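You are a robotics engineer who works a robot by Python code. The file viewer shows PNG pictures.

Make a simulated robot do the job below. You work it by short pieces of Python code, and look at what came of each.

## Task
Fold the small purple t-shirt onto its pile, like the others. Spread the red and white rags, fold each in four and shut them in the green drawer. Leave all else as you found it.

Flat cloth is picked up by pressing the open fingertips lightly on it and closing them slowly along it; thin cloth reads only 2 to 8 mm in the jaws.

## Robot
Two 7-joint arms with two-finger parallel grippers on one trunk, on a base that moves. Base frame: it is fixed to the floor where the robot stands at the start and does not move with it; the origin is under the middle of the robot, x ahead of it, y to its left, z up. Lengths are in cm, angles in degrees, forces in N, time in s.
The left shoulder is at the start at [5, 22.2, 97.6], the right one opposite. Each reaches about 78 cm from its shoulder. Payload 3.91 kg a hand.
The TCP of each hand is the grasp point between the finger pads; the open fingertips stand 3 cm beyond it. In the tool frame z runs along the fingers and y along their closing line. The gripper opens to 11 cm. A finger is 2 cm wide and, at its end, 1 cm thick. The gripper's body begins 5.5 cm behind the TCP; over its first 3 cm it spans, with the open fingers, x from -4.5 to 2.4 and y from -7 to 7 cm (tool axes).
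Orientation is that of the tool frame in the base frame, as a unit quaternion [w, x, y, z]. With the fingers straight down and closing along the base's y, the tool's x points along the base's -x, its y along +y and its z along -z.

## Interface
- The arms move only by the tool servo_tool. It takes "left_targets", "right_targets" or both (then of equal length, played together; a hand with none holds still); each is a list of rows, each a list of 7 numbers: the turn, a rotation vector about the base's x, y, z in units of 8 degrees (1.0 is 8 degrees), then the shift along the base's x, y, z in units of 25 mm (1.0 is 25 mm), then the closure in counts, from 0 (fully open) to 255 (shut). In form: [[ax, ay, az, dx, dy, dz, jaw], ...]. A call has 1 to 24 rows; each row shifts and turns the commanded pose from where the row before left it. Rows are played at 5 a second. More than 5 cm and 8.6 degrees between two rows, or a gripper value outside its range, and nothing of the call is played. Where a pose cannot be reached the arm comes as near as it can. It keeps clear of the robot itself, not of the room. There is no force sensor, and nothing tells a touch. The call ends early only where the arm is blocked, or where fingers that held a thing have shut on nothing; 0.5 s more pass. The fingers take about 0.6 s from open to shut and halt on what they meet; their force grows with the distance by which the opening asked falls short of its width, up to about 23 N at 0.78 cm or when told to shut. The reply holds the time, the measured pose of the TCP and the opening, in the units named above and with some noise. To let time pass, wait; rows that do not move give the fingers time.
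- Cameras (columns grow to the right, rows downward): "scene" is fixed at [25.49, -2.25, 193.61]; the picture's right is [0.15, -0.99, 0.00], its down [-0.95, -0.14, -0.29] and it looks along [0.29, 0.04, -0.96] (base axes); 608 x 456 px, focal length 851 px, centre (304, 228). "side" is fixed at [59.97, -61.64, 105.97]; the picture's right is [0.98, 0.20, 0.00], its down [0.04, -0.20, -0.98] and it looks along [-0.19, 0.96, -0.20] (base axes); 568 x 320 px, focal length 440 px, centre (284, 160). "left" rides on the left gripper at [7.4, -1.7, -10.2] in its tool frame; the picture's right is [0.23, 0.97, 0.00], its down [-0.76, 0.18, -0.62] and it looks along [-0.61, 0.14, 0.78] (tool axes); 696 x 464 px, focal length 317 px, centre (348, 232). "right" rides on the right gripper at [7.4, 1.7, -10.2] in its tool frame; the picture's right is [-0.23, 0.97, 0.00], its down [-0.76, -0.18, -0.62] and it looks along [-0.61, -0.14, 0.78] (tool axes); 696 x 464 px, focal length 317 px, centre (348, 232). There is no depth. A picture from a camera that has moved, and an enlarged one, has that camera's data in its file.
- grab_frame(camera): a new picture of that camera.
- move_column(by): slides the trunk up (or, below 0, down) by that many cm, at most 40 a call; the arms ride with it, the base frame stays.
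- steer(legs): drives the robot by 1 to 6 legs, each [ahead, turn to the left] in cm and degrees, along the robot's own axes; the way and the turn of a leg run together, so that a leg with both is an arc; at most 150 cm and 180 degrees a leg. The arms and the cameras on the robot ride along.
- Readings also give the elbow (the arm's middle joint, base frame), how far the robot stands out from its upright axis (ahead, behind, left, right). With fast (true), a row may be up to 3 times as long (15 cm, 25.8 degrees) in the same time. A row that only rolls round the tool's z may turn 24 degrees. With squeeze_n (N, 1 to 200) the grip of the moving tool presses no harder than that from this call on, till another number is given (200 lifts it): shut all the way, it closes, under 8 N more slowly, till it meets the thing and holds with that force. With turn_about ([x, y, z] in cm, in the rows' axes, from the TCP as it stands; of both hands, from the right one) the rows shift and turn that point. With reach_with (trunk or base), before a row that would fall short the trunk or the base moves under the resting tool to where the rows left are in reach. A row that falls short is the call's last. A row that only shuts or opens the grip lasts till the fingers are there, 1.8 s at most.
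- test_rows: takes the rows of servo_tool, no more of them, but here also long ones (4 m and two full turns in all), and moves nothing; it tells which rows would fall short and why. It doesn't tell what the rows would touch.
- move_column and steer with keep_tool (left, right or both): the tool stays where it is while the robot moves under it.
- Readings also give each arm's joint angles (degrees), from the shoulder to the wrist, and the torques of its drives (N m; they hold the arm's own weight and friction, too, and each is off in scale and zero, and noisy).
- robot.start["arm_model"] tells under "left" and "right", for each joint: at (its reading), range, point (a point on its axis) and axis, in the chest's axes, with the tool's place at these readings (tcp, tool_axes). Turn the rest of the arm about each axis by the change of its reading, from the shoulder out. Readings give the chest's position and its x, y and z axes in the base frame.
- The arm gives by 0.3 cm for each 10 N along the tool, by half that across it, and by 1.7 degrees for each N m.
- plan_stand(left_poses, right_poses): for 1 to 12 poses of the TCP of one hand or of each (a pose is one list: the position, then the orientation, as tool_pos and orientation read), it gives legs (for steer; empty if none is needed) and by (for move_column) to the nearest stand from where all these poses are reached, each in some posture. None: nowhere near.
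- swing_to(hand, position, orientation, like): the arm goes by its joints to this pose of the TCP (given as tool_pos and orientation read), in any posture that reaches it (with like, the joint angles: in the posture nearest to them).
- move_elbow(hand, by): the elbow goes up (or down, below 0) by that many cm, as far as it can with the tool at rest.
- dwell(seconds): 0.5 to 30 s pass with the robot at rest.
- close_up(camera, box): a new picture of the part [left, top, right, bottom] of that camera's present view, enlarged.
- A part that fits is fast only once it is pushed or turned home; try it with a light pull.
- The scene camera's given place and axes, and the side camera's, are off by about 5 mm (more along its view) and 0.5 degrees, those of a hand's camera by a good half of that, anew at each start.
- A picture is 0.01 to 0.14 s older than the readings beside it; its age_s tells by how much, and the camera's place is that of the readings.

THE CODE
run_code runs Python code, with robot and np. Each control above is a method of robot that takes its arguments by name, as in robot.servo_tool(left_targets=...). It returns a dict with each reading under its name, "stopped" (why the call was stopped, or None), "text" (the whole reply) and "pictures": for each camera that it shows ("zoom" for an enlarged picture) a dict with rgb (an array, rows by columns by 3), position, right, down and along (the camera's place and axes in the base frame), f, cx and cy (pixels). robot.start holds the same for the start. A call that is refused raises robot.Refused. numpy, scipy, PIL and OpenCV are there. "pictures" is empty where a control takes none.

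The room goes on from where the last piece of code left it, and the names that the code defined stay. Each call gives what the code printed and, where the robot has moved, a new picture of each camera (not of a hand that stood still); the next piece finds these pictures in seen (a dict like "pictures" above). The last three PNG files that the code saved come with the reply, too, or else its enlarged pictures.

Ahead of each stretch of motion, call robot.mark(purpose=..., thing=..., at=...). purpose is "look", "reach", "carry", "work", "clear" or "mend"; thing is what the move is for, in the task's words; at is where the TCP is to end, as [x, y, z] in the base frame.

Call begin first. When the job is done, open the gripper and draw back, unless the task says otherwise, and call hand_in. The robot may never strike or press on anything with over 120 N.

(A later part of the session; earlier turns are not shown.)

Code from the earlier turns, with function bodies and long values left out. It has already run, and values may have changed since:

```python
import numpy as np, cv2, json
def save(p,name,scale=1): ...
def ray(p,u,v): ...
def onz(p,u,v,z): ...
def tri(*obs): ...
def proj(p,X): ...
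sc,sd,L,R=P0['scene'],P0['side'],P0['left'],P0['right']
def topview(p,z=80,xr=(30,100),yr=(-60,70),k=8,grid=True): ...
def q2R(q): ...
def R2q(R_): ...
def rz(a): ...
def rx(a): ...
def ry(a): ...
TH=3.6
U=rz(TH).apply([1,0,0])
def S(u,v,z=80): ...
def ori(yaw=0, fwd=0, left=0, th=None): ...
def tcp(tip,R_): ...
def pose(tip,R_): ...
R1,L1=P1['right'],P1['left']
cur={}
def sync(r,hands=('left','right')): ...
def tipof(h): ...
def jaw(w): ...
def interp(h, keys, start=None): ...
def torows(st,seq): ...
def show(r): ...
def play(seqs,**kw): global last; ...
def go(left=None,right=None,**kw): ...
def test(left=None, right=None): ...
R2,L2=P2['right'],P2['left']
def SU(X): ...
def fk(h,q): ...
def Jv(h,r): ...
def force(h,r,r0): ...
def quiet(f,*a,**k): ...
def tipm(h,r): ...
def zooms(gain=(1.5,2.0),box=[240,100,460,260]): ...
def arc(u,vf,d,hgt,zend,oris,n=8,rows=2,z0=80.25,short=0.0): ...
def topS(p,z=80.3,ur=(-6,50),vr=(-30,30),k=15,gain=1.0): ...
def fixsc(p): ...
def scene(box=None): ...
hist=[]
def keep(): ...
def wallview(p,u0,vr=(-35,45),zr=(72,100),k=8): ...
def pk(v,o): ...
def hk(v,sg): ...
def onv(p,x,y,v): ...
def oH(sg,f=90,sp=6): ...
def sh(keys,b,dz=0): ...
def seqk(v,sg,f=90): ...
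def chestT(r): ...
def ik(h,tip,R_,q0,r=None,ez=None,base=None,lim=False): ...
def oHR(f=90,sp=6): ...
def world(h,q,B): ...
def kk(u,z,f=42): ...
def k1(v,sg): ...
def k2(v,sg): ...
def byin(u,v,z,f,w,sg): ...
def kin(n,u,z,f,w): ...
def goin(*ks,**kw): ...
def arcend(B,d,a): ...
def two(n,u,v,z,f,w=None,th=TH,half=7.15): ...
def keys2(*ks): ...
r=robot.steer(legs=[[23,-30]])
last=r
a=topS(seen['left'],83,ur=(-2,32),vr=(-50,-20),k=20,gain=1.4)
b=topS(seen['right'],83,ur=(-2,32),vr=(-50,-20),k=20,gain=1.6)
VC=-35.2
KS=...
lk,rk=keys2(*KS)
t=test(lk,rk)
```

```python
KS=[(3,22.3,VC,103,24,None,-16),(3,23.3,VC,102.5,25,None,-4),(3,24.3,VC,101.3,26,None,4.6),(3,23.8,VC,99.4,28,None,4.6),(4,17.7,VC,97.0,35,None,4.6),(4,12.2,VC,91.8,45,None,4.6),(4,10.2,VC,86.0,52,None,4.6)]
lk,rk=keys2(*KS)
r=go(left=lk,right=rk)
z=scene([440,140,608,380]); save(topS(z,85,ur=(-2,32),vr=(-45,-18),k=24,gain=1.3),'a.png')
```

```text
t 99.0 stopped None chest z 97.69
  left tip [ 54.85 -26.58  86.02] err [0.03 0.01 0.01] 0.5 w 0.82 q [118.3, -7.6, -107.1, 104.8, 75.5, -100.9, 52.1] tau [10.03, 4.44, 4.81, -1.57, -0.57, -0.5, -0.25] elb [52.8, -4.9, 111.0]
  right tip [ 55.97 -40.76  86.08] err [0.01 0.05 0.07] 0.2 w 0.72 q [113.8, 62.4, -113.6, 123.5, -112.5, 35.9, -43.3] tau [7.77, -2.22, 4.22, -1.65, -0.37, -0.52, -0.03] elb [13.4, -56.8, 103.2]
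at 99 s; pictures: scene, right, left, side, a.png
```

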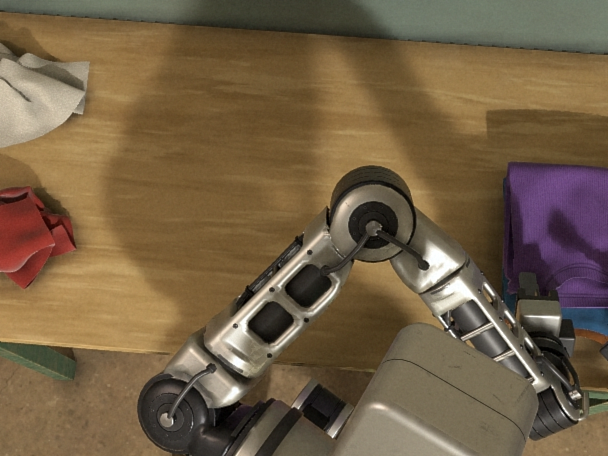

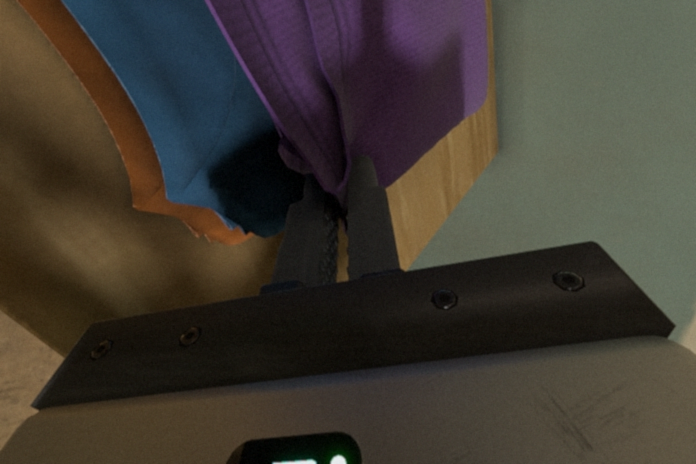

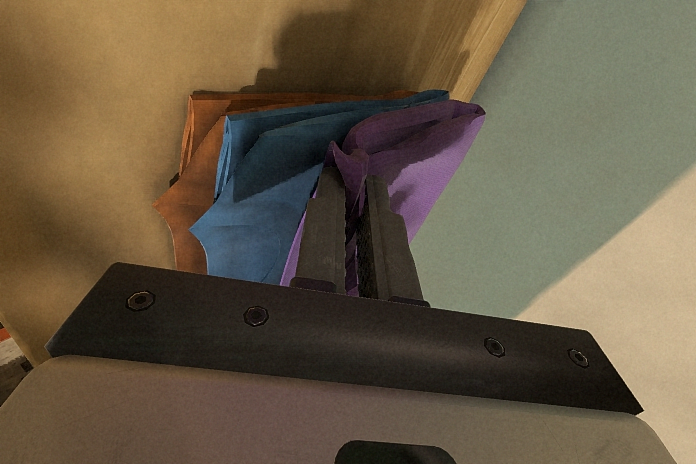

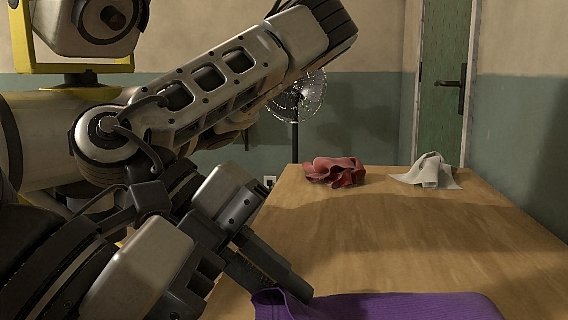

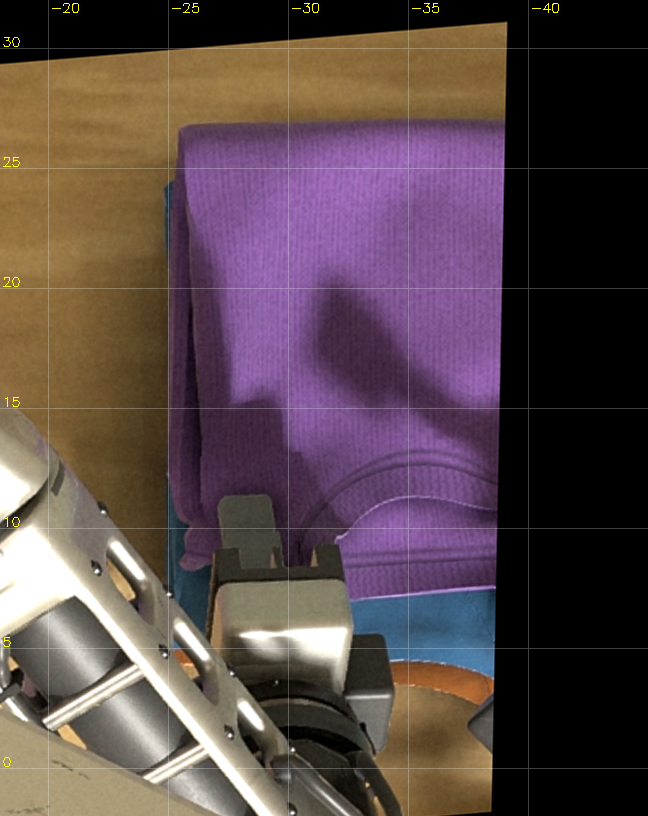

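```python
keep()
k1=[(3,9.2,VC,84.9,55,None,4.6)]
k2=[(3,8.9,VC,85.3,55,2.8,4.6),(5,3.2,VC,85.4,50,3.4,4.6),(4,1.5,VC,91,35,5,4.6)]
lk,rk=keys2(*(k1+k2)); t=test(lk,rk)
if 'every row' in t['text']:
    r=quiet(go,left=lk[:1],right=rk[:1])
    robot.mark(purpose='clear',thing='small purple t-shirt',at=list(tcp(lk[-1][1],lk[-1][2])))
    r=go(left=lk[1:],right=rk[1:])
    z=scene([440,140,608,380]); save(topS(z,86,ur=(-2,32),vr=(-45,-18),k=24,gain=1.3),'a.png')
    zooms_=[robot.close_up(camera=h,box=[130,0,560,290])['pictures']['zoom'] for h in ('left','right')]
    save(np.clip(zooms_[0]['rgb']*1.6,0,255),'b.png',1.4); save(np.clip(zooms_[1]['rgb']*1.8,0,255),'c.png',1.4)
```

```text
every row is in reach
t 103.6 stopped None chest z 97.6
  left tip [ 46.15 -27.19  91.1 ] err [ 0.01 -0.08  0.1 ] 0.3 w 4.97 q [124.6, -7.6, -92.0, 101.6, 95.2, -100.0, 48.7] tau [8.84, 4.37, 4.7, -2.53, -0.69, -0.29, -0.11] elb [51.1, -4.1, 114.1]
  right tip [ 47.33 -41.38  91.06] err [ 0.05 -0.01  0.07] 0.2 w 5.04 q [129.2, 68.5, -109.2, 125.1, -78.5, 62.5, -62.4] tau [5.95, -3.25, 3.98, -2.38, -0.28, -0.67, 0.02] elb [9.0, -56.2, 105.1]
at 104 s; pictures: scene, right, left, side, a.png, b.png, c.png
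```

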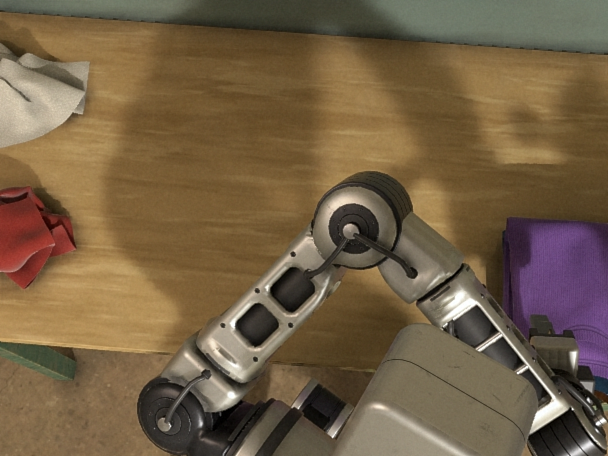

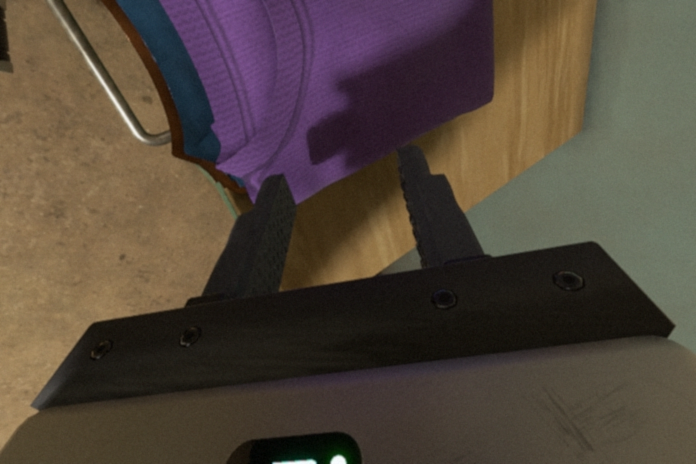

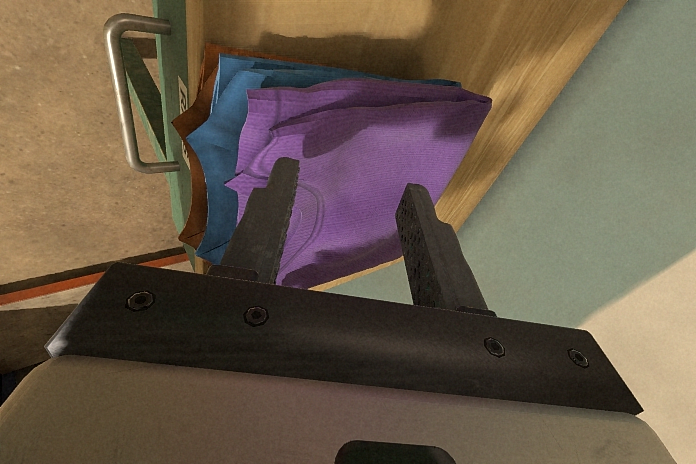

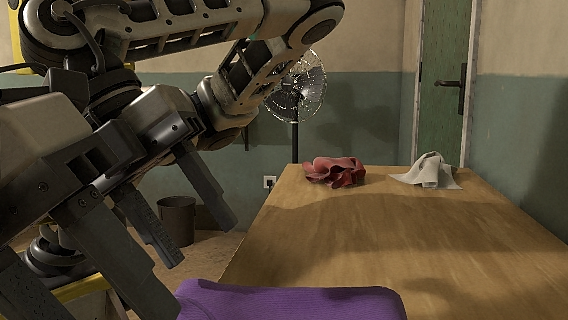

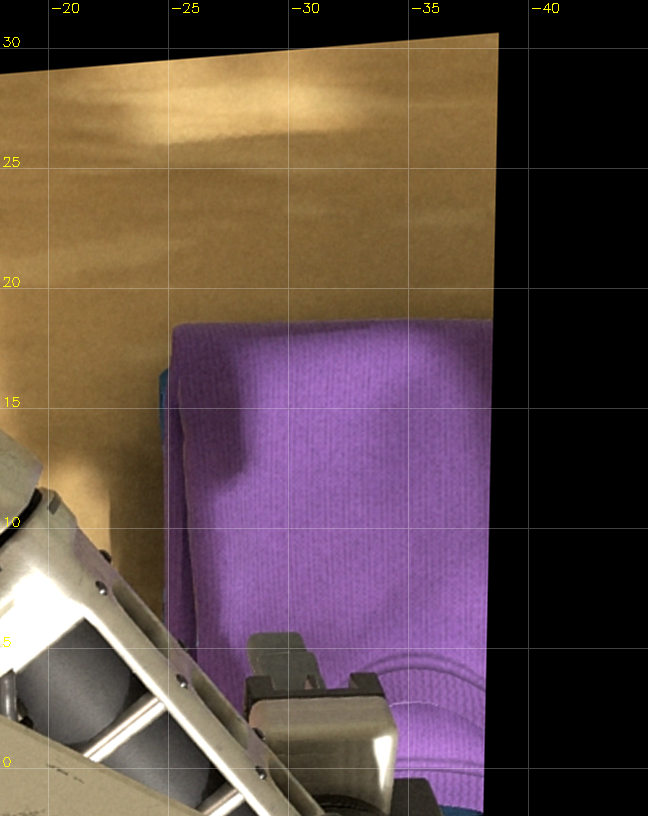

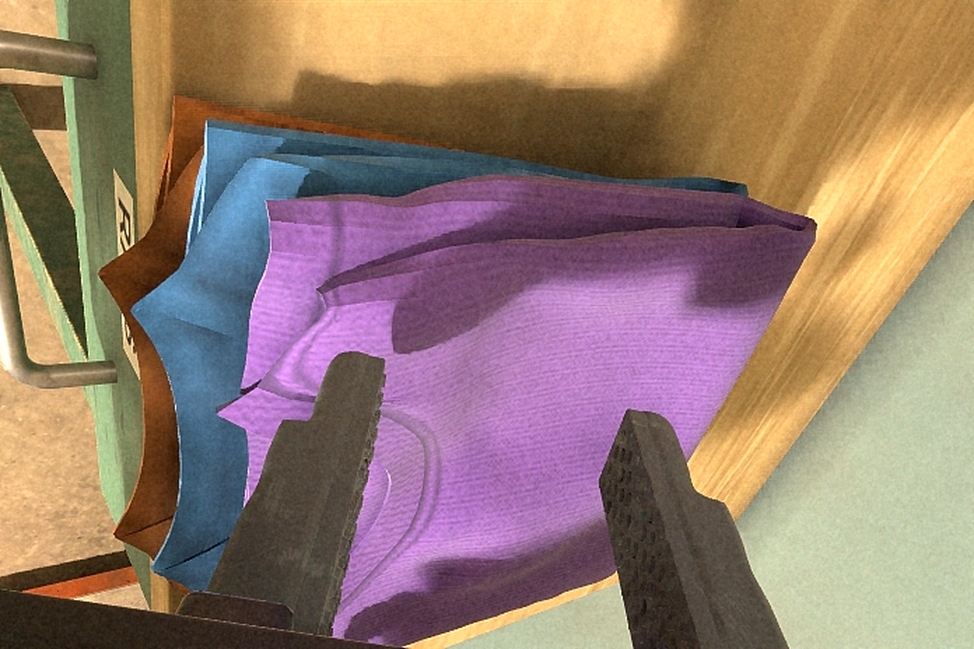

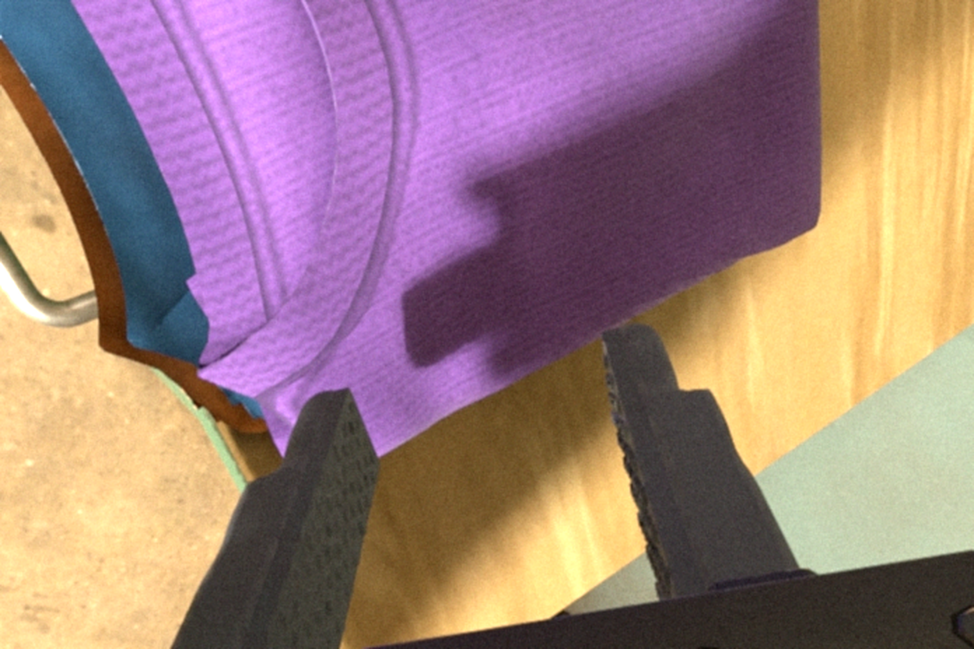

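```python
keep()
Hp=hist[-2]
pl=seen['left'];pr=seen['right']
print('before',SU(onz(Hp['left'],190,94,80.2)),SU(onz(Hp['left'],153,205,80.2)),SU(onz(Hp['left'],227,115,82.5)),SU(onz(Hp['left'],189,230,82.7)),SU(onz(Hp['right'],133,207,80.2)))
print('now   ',SU(onz(pl,206,43,80.2)),SU(onz(pl,172,123,80.2)),SU(onz(pl,219,55,82.5)),SU(onz(pl,186,138,82.7)),SU(onz(pr,173,154,80.2)),SU(onz(pl,179,240,80.2)))
print('purple hem corner',SU(onz(pl,247,90,84.8)),SU(onz(pl,247,90,84.2)))
a=topS(pl,83,ur=(-10,24),vr=(-50,-20),k=20,gain=1.4); b=topS(pr,83,ur=(-10,24),vr=(-50,-20),k=20,gain=1.6)
save(np.hstack([a,b]),'a.png')
# drawer handle, from the standing pictures
print('handle',tri((pl,112,22),(R,232,146),(sc,501,412)),tri((pl,133,166),(R,163,166),(sc,586,416)),tri((pl,133,166),(pr,143,139)))
print('feet',tri((pl,170,27),(R,243,163),(sc,501,386)),tri((pl,178,167),(R,174,186),(sc,586,393)))
```

```text
before [  5.67 -26.25  80.2 ] [  3.88 -31.32  80.2 ] [  5.69 -25.94  82.5 ] [  4.08 -30.92  82.7 ] [  3.13 -39.87  80.2 ]
now    [ -1.9 -26.3  80.2] [ -3.86 -31.05  80.2 ] [ -1.96 -26.04  82.5 ] [ -3.71 -30.57  82.7 ] [ -4.37 -39.89  80.2 ] [ -3.97 -41.49  80.2 ]
purple hem corner [ -1.33 -26.71  84.8 ] [ -1.08 -26.98  84.2 ]
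handle (array([ 39.5 , -28.24,  71.05]), [0.07, 0.11, 0.18]) (array([ 40.46, -40.52,  70.  ]), [0.31, 0.17, 0.21]) (array([ 39.83, -38.62,  72.87]), [0.01, 0.01])
feet (array([ 43.26, -28.4 ,  69.33]), [0.28, 0.25, 0.03]) (array([ 43.79, -40.2 ,  70.77]), [0.14, 0.11, 0.03])
at 104 s; pictures: a.png
```

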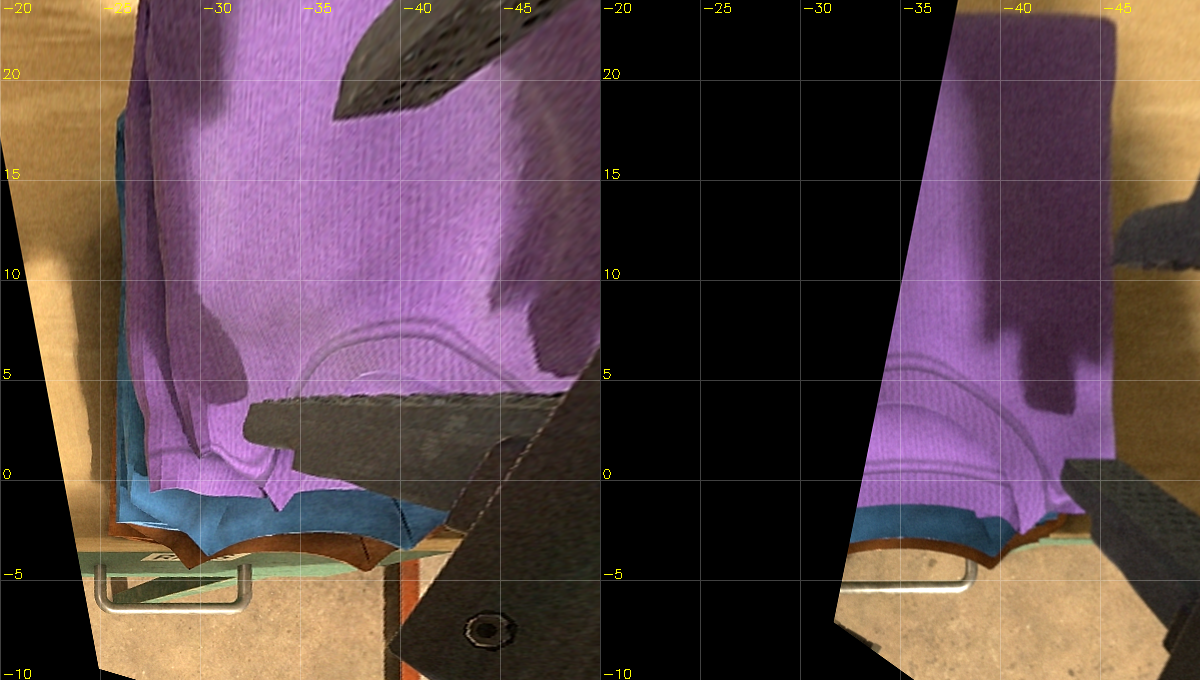

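```python
KS=[(5,-6.2,-35.1,87.5,24,0.0,4.6),(4,-6.8,-35.1,81.4,20,0.0,4.6)]
KP=[(12,2.0,-35.1,81.2,20,0.0,4.6)]
lk,rk=keys2(*(KS+KP)); t=test(lk,rk)
if 'every row' in t['text']:
    robot.mark(purpose='mend',thing='pile of t-shirts, push it back to its place',at=list(tcp(lk[-1][1],lk[-1][2])))
    r=quiet(go,left=lk[:2],right=rk[:2])
    r=go(left=lk[2:],right=rk[2:])
    z=scene([440,140,608,380]); save(topS(z,86,ur=(-2,32),vr=(-45,-18),k=24,gain=1.3),'a.png')
```

```text
every row is in reach
t 109.0 stopped None chest z 97.65
  left tip [ 46.54 -26.95  81.41] err [-0.08  0.03  0.22] 0.2 w 0.0 q [111.8, -1.3, -98.6, 106.3, 90.8, -86.3, 48.8] tau [8.98, 4.35, 3.59, -1.81, -0.52, -0.41, -0.24] elb [55.8, -2.8, 108.4]
  right tip [ 47.74 -41.2   81.21] err [-0.03  0.04  0.02] 0.2 w 0.0 q [119.5, 58.7, -116.6, 119.4, -81.0, 61.7, -63.1] tau [7.49, -2.83, 4.33, -1.96, 0.05, -0.43, -0.03] elb [14.6, -56.2, 105.3]
at 109 s; pictures: scene, right, left, side, a.png
```

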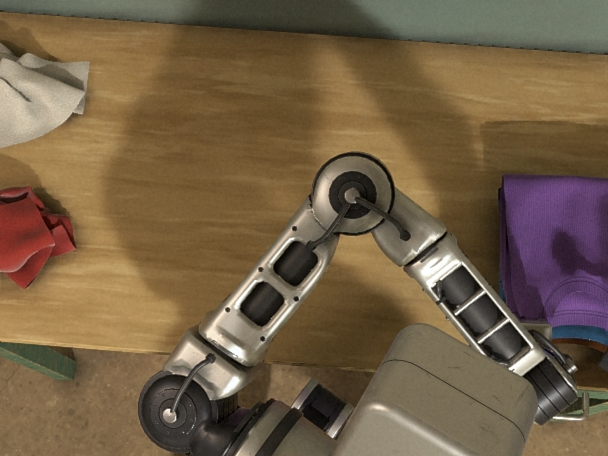

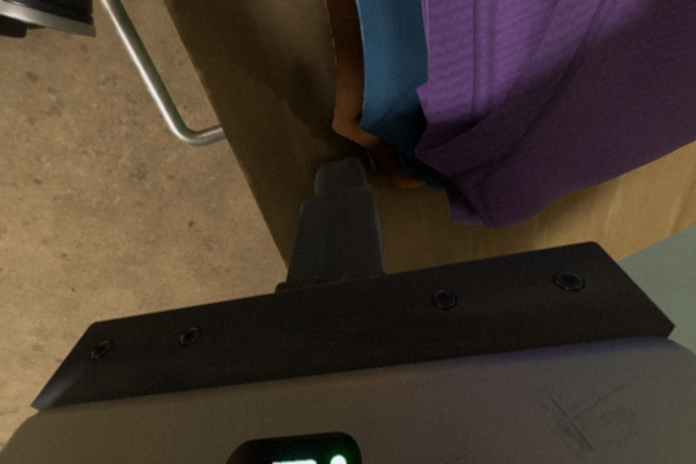

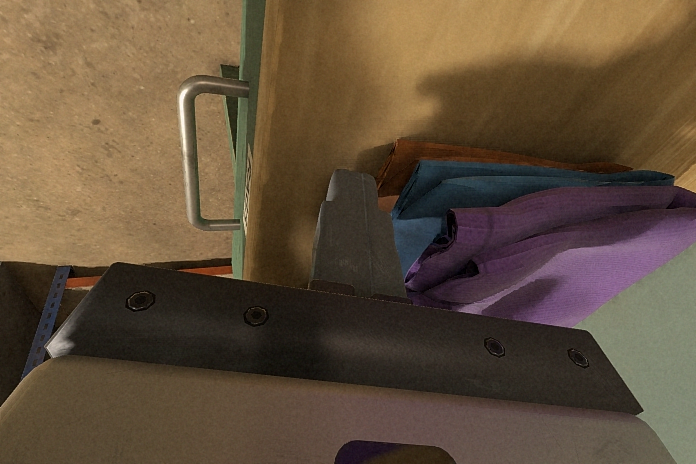

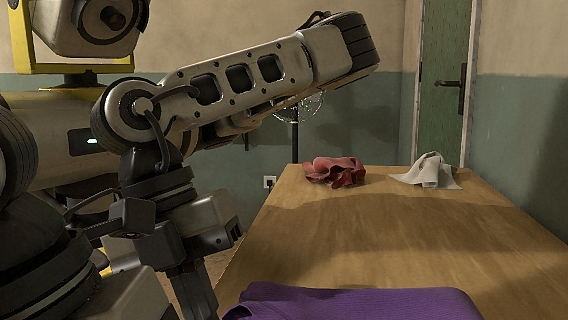

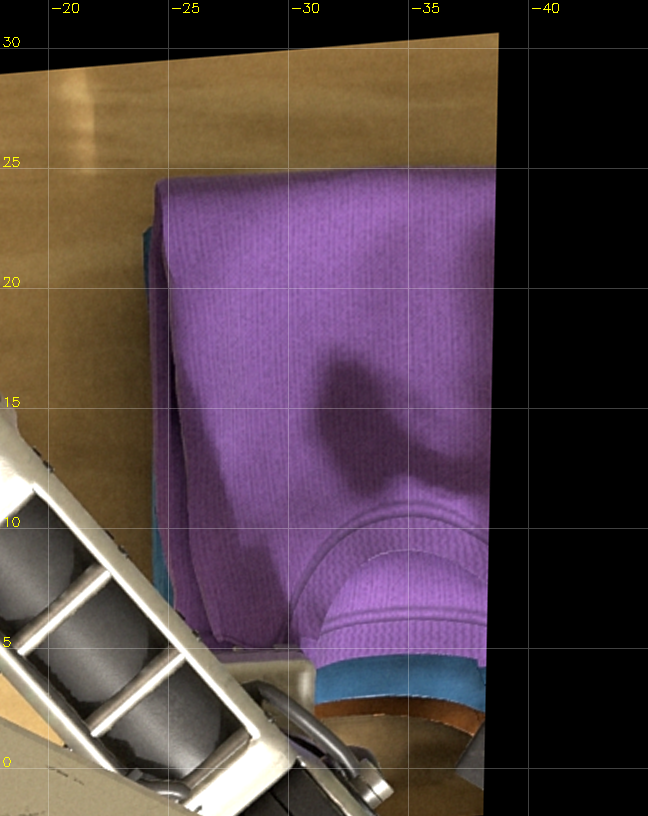

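```python
keep()
lk=[(4,tipof('left')+U*1.55,None,None)];rk=[(4,tipof('right')+U*1.15,None,None)]
r=quiet(go,left=lk,right=rk)
lk,rk=keys2((3,0,-35.1,82.5,20,0.0,4.6),(5,0,-34,94,15,5.0,0))
robot.mark(purpose='clear',thing='pile of t-shirts',at=list(tcp(lk[-1][1],lk[-1][2])))
t=test(lk,rk)
if 'every row' in t['text']:
    r=go(left=lk,right=rk)
    z=scene([440,140,608,380]); save(topS(z,86,ur=(-2,32),vr=(-45,-18),k=24,gain=1.3),'a.png')
    zooms_=[robot.close_up(camera=h,box=[130,0,560,290])['pictures']['zoom'] for h in ('left','right')]
    save(np.clip(zooms_[0]['rgb']*1.6,0,255),'b.png',1.4); save(np.clip(zooms_[1]['rgb']*1.8,0,255),'c.png',1.4)
```

```text
every row is in reach
t 112.4 stopped None chest z 97.62
  left tip [ 45.13 -26.03  93.98] err [ 0.   -0.04 -0.02] 0.2 w 4.97 q [120.0, 3.7, -82.9, 100.5, 105.4, -96.5, 35.8] tau [9.6, 2.74, 4.81, -2.82, -0.52, 0.05, -0.16] elb [55.1, 0.4, 112.8]
  right tip [ 45.19 -40.28  93.98] err [ 0.05 -0.   -0.02] 0.3 w 5.02 q [133.3, 55.5, -107.2, 112.7, -62.7, 82.5, -60.5] tau [7.65, -3.2, 4.02, -2.86, 0.09, -0.31, 0.02] elb [13.8, -54.7, 109.8]
at 112 s; pictures: scene, right, left, side, a.png, b.png, c.png
```

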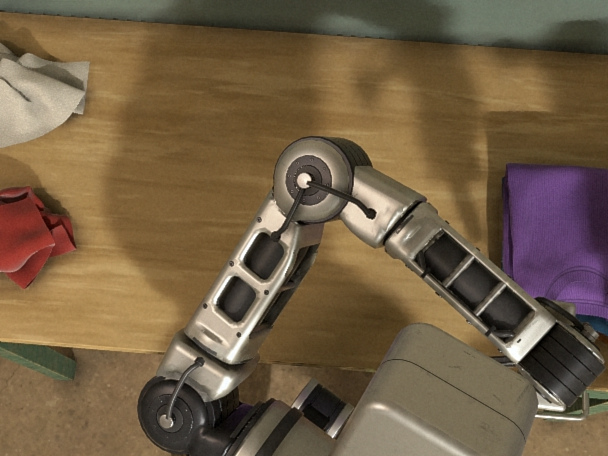

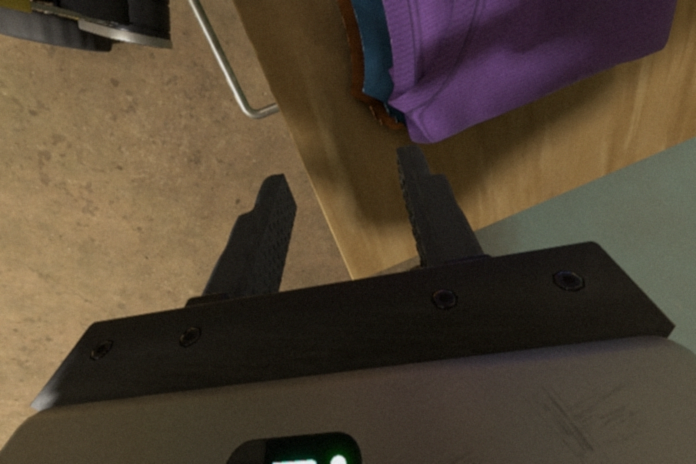

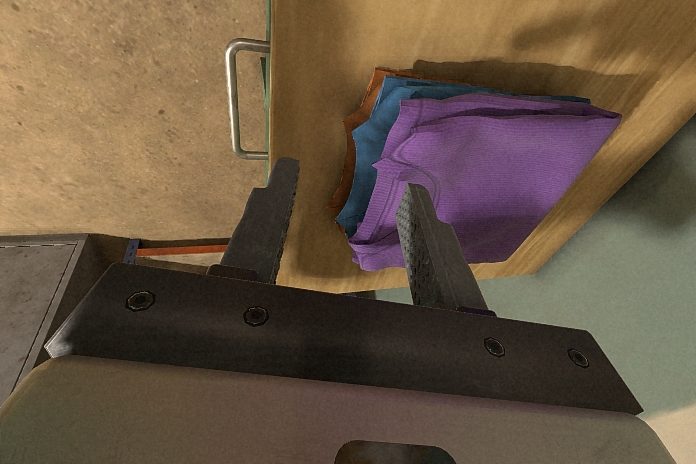

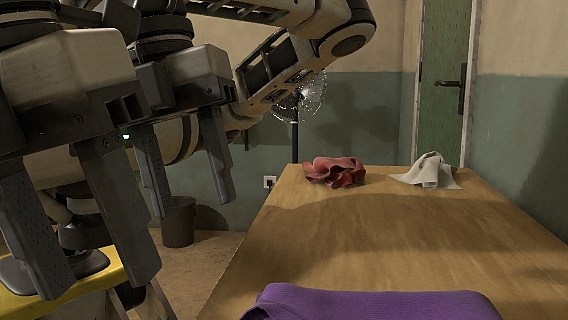

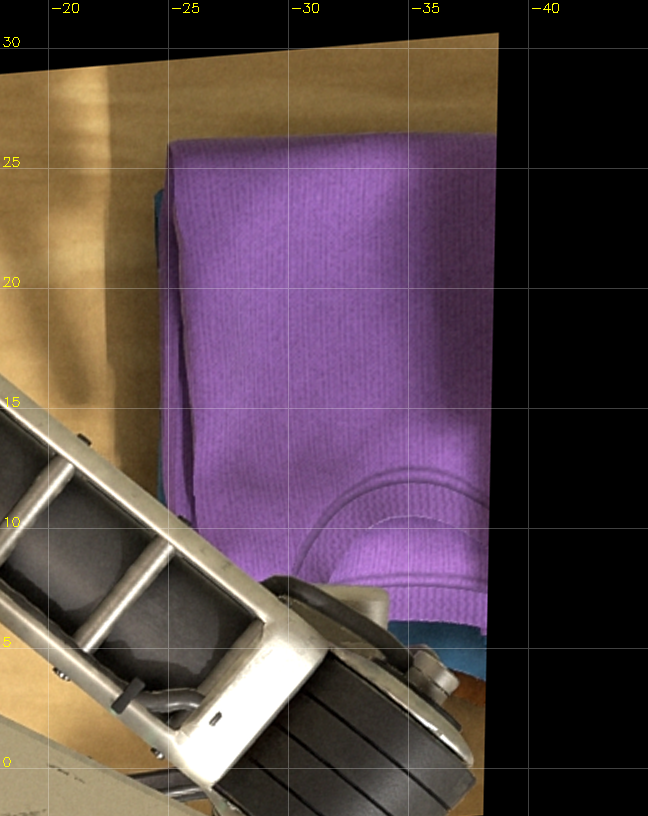

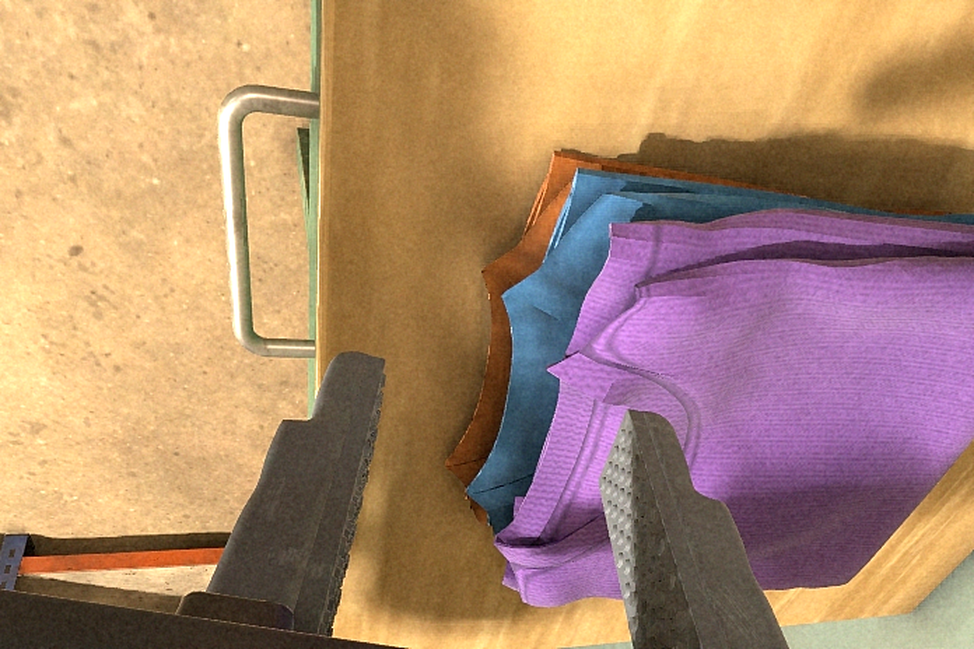

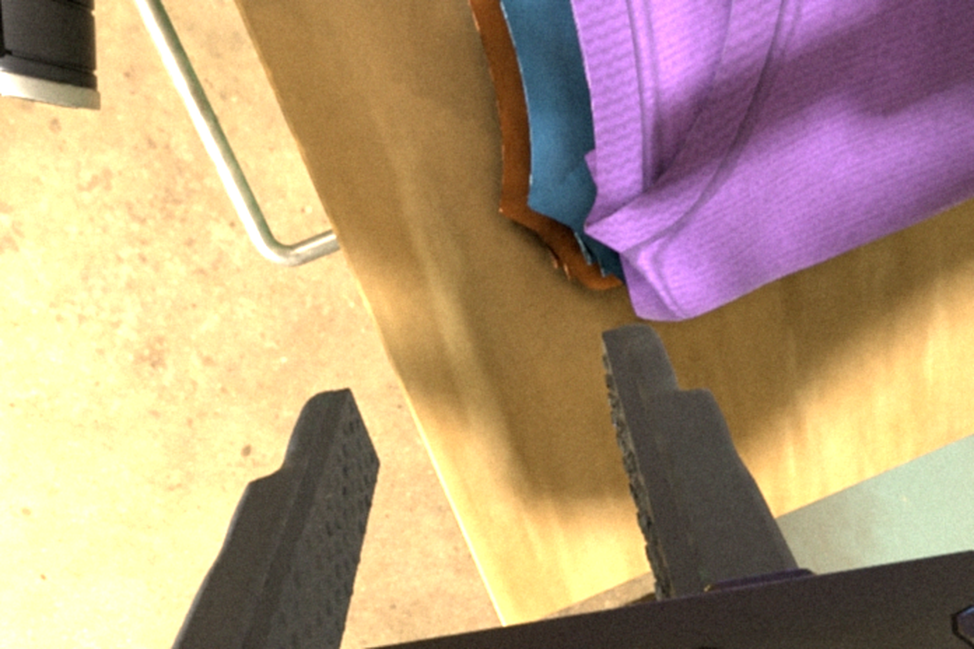

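```python
keep()
pl=seen['left'];pr=seen['right']
print('pile',SU(onz(pl,375,68,80.2)),SU(onz(pl,343,121,80.2)),SU(onz(pr,350,94,80.2)))
x,e=tri((pl,349,240),(pr,388,101));print('purple neck tip R',SU(x),e)
x,e=tri((pl,621,115),(fixsc(seen['scene']),507,164));print('purple far-left',SU(x),e)
x,e=tri((pl,505,260),(pr,667,47));print('purple far-right',SU(x),e)
print('hem L',SU(onz(pl,400,100,85.0)))
x,e=tri((pl,232,44),(hist[-2]['left'],185,83));print('handle L',SU(x),e)
x,e=tri((pl,238,153),(hist[-2]['left'],194,223),(pr,249,113));print('handle R',SU(x),e)
z=robot.close_up(camera='scene',box=[0,30,130,160])['pictures']['zoom']; save(z,'a.png',1.6)
z=robot.close_up(camera='scene',box=[0,170,130,300])['pictures']['zoom']; save(np.clip(z['rgb']*1.5,0,255),'b.png',1.6)
z=robot.close_up(camera='side',box=[290,140,470,200])['pictures']['zoom']; save(np.clip(z['rgb']*1.3,0,255),'c.png',2)
```

```text
pile [  5.69 -26.2   80.2 ] [  3.92 -30.82  80.2 ] [  3.53 -39.76  80.2 ]
purple neck tip R [  4.89 -40.1   85.94] [0.11, 0.11]
purple far-left [ 25.95 -25.27  86.1 ] [0.2, 0.2]
purple far-right [ 25.33 -43.59  87.22] [0.08, 0.08]
hem L [  6.22 -26.5   85.  ]
handle L [ -5.28 -28.56  71.46] [0.08, 0.08]
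handle R [ -5.34 -39.19  72.72] [0.22, 0.14, 0.11]
at 112 s; pictures: a.png, b.png, c.png
```

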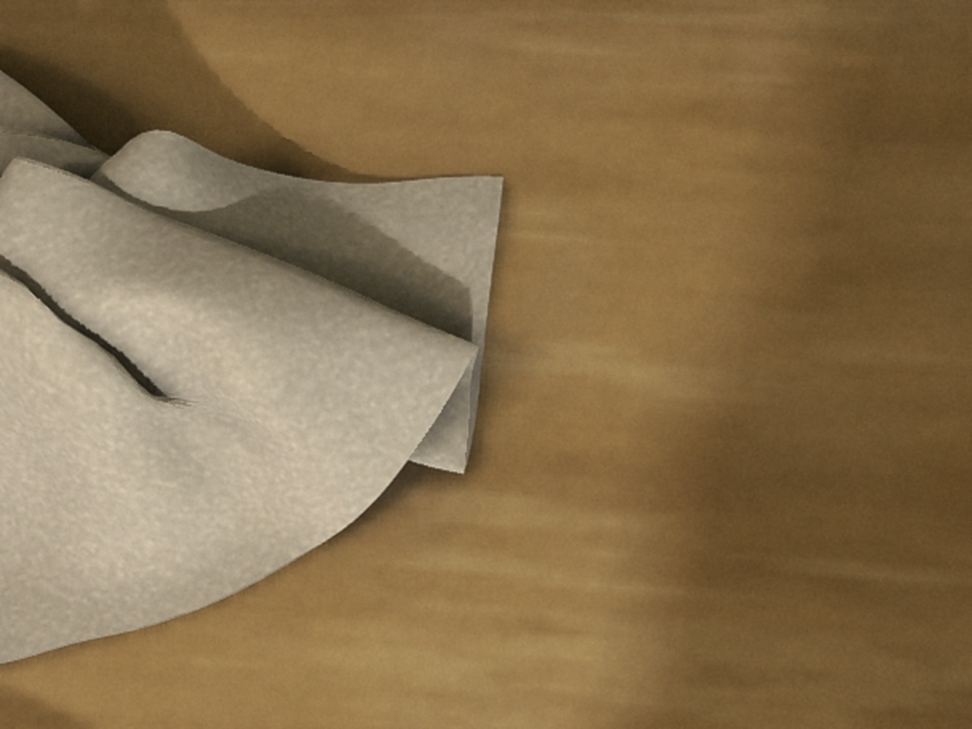

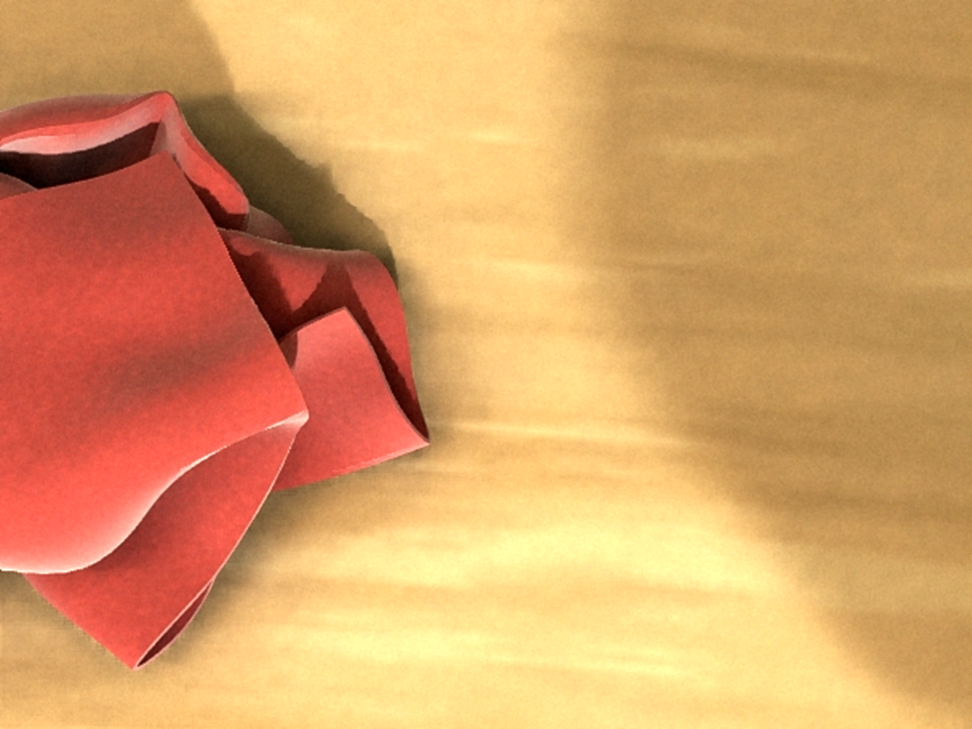

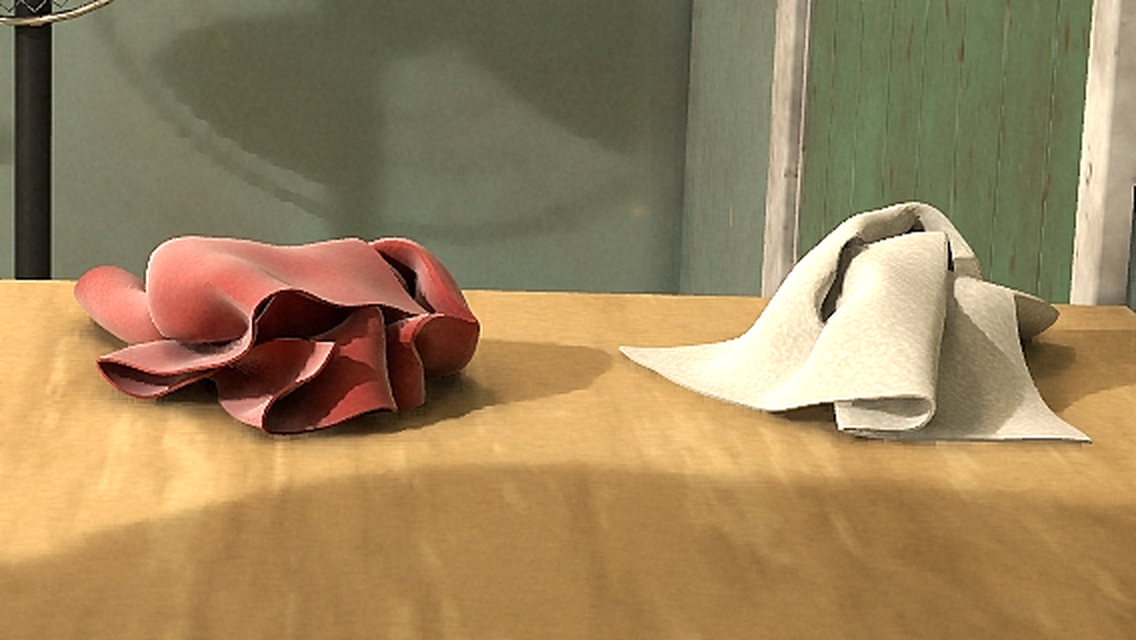

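```python
zs=robot.close_up(camera='scene',box=[0,170,130,300])['pictures']['zoom']; zs=fixsc(zs)
zw=fixsc(robot.close_up(camera='scene',box=[0,30,130,160])['pictures']['zoom'])
zd=robot.close_up(camera='side',box=[290,140,470,200])['pictures']['zoom']
print('C1',tri((zs,165/1.6,153/1.6),(zd,418/2,310/2),(L,480+405/4.83,130+580/4.83)))
print('C1',tri((zs,165/1.6,153/1.6),(zd,418/2,310/2)))
print('C2',tri((zs,345/1.6,308/1.6),(zd,333/2,342/2)))
print('fold1',tri((zs,305/1.6,413/1.6),(zd,283/2,292/2)))
print('fold2',tri((zs,137/1.6,667/1.6),(zd,98/2,358/2)))
print('loop',tri((zs,428/1.6,441/1.6),(zd,264/2,428/2)))
print('C3',tri((zs,383/1.6,258/1.6),(zd,393/2,410/2)))
print('A',tri((zw,503/1.6,177/1.6),(zd,1090/2,441/2),(L2,487,290)))
print('B',tri((zd,619/2,347/2),(L1,643,178)))
ims=[cv2.resize(np.clip(p['rgb'][y0:y1,x0:x1]*g,0,255).astype(np.uint8),None,fx=4,fy=4,interpolation=cv2.INTER_CUBIC) for p,x0,y0,x1,y1,g in ((L1,576,0,696,120,2.0),(L1,440,160,660,320,1.1))]
save(ims[0],'a.png',1.5);save(ims[1],'b.png')
```

```text
C1 (array([56.4 , 42.1 , 82.46]), [1.27, 0.35, 1.51])
C1 (array([57.02, 41.23, 83.01]), [0.34, 0.34])
C2 (array([54.03, 36.09, 82.78]), [0.16, 0.16])
fold1 (array([51.59, 36.05, 84.36]), [0.48, 0.48])
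fold2 (array([44.96, 39.64, 80.89]), [0.14, 0.14])
loop (array([51.75, 34.25, 79.94]), [0.12, 0.12])
C3 (array([56.17, 36.31, 80.29]), [0.09, 0.09])
A (array([80.4 , 38.75, 79.95]), [0.09, 0.21, 0.3])
B (array([64.7 , 49.96, 79.83]), [0.26, 0.26])
at 112 s; pictures: a.png, b.png
```

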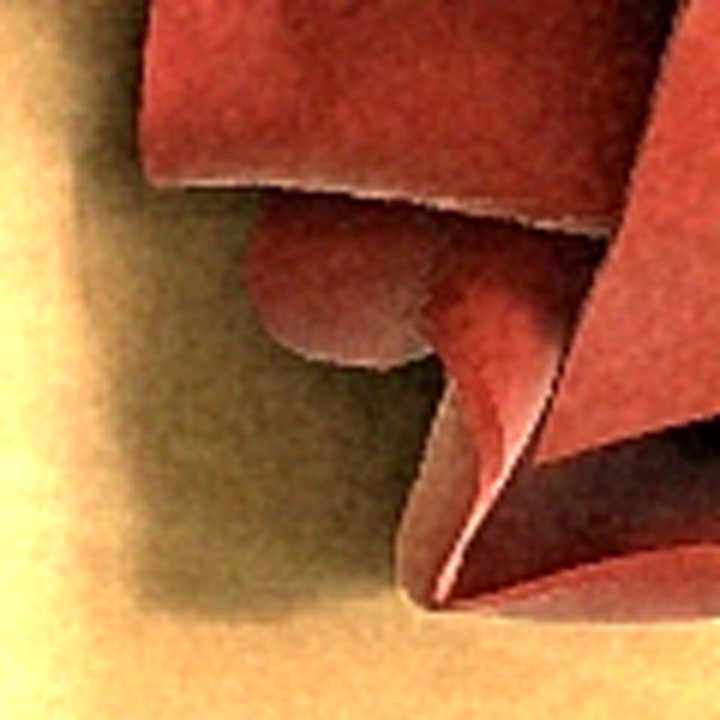

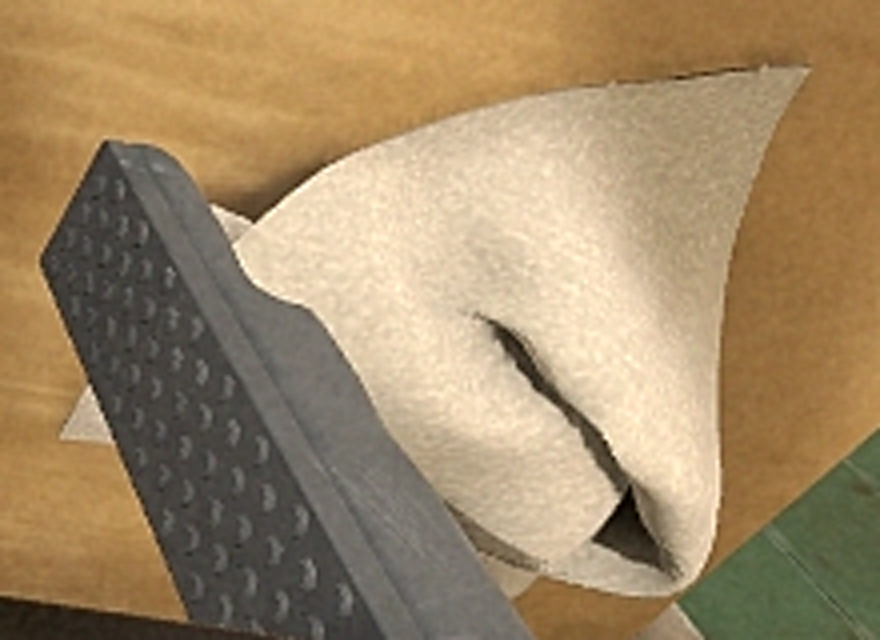

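```python
def base_now(r=None):
    r=r or last
    return (r['chest position'][0],r['chest position'][1],float(np.degrees(np.arctan2(r['chest axes'][0][1],r['chest axes'][0][0]))),r['chest position'][2])
B=base_now();legs=[[-19,0],[0,60],[26,0]]
for d,a in legs: B=arcend(B,d,a); print(np.round(B,1))
robot.mark(purpose='reach',thing='red rag',at=[54.0,33.0,97.0])
r=robot.steer(legs=legs); last=r; sync(r); show(r); print(base_now(),r['stands out'])
```

```text
[  0.8   3.2 -27.   97.6]
[ 0.8  3.2 33.  97.6]
[22.6 17.4 33.  97.6]
t 118.2 stopped None chest z 97.63
  left tip [54.22 29.47 93.97] err [0. 0. 0.] 0.0 w 4.97 q [120.0, 3.7, -82.8, 100.6, 105.4, -96.6, 36.0] tau [10.18, 3.41, 4.89, -2.47, -0.46, -0.01, -0.14] elb [36.8, 51.7, 112.8]
  right tip [66.45 22.19 93.92] err [0. 0. 0.] 0.0 w 5.02 q [133.2, 55.5, -107.1, 112.8, -62.8, 82.4, -60.5] tau [7.37, -2.61, 3.83, -3.07, -0.03, -0.37, 0.02] elb [62.6, -12.2, 109.8]
(22.47, 16.63, 31.964085458065703, 97.63) [45.0, 29.0, 29.0, 52.0]
at 118 s; pictures: scene, right, left, side
```

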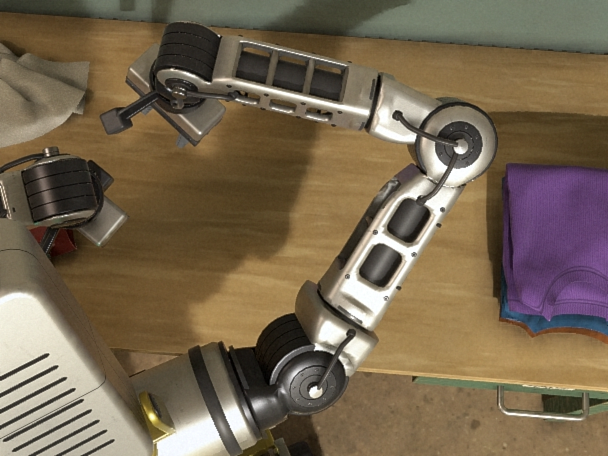

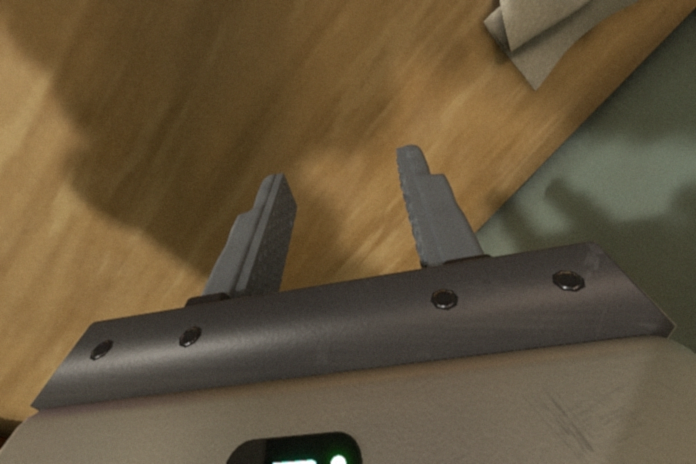

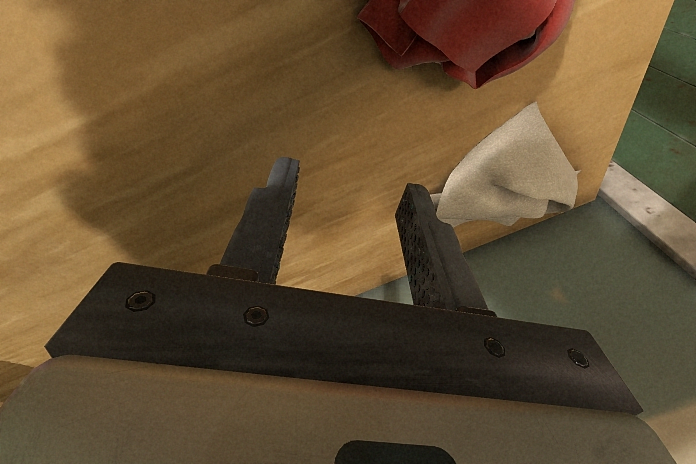

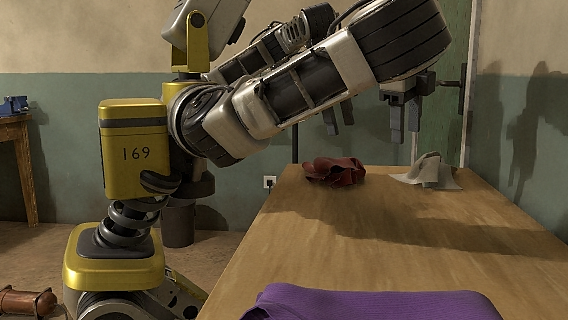

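```python
keep()
zr=robot.close_up(camera='left',box=[345,0,585,120])['pictures']['zoom']; save(np.clip(zr['rgb']*2.2,0,255),'a.png',1.7)
zw2=robot.close_up(camera='left',box=[420,85,600,240])['pictures']['zoom']; save(np.clip(zw2['rgb']*1.4,0,255),'b.png',1.5)
print(proj(zr,[57.0,41.2,83])*1.7,proj(zr,[54.0,36.1,82.8])*1.7,proj(zr,[56.2,36.3,80.3])*1.7)
```

```text
[627.25005115 311.42429333] [275.51893889 229.60516147] [254.79153637 313.41839305]
at 118 s; pictures: a.png, b.png
```

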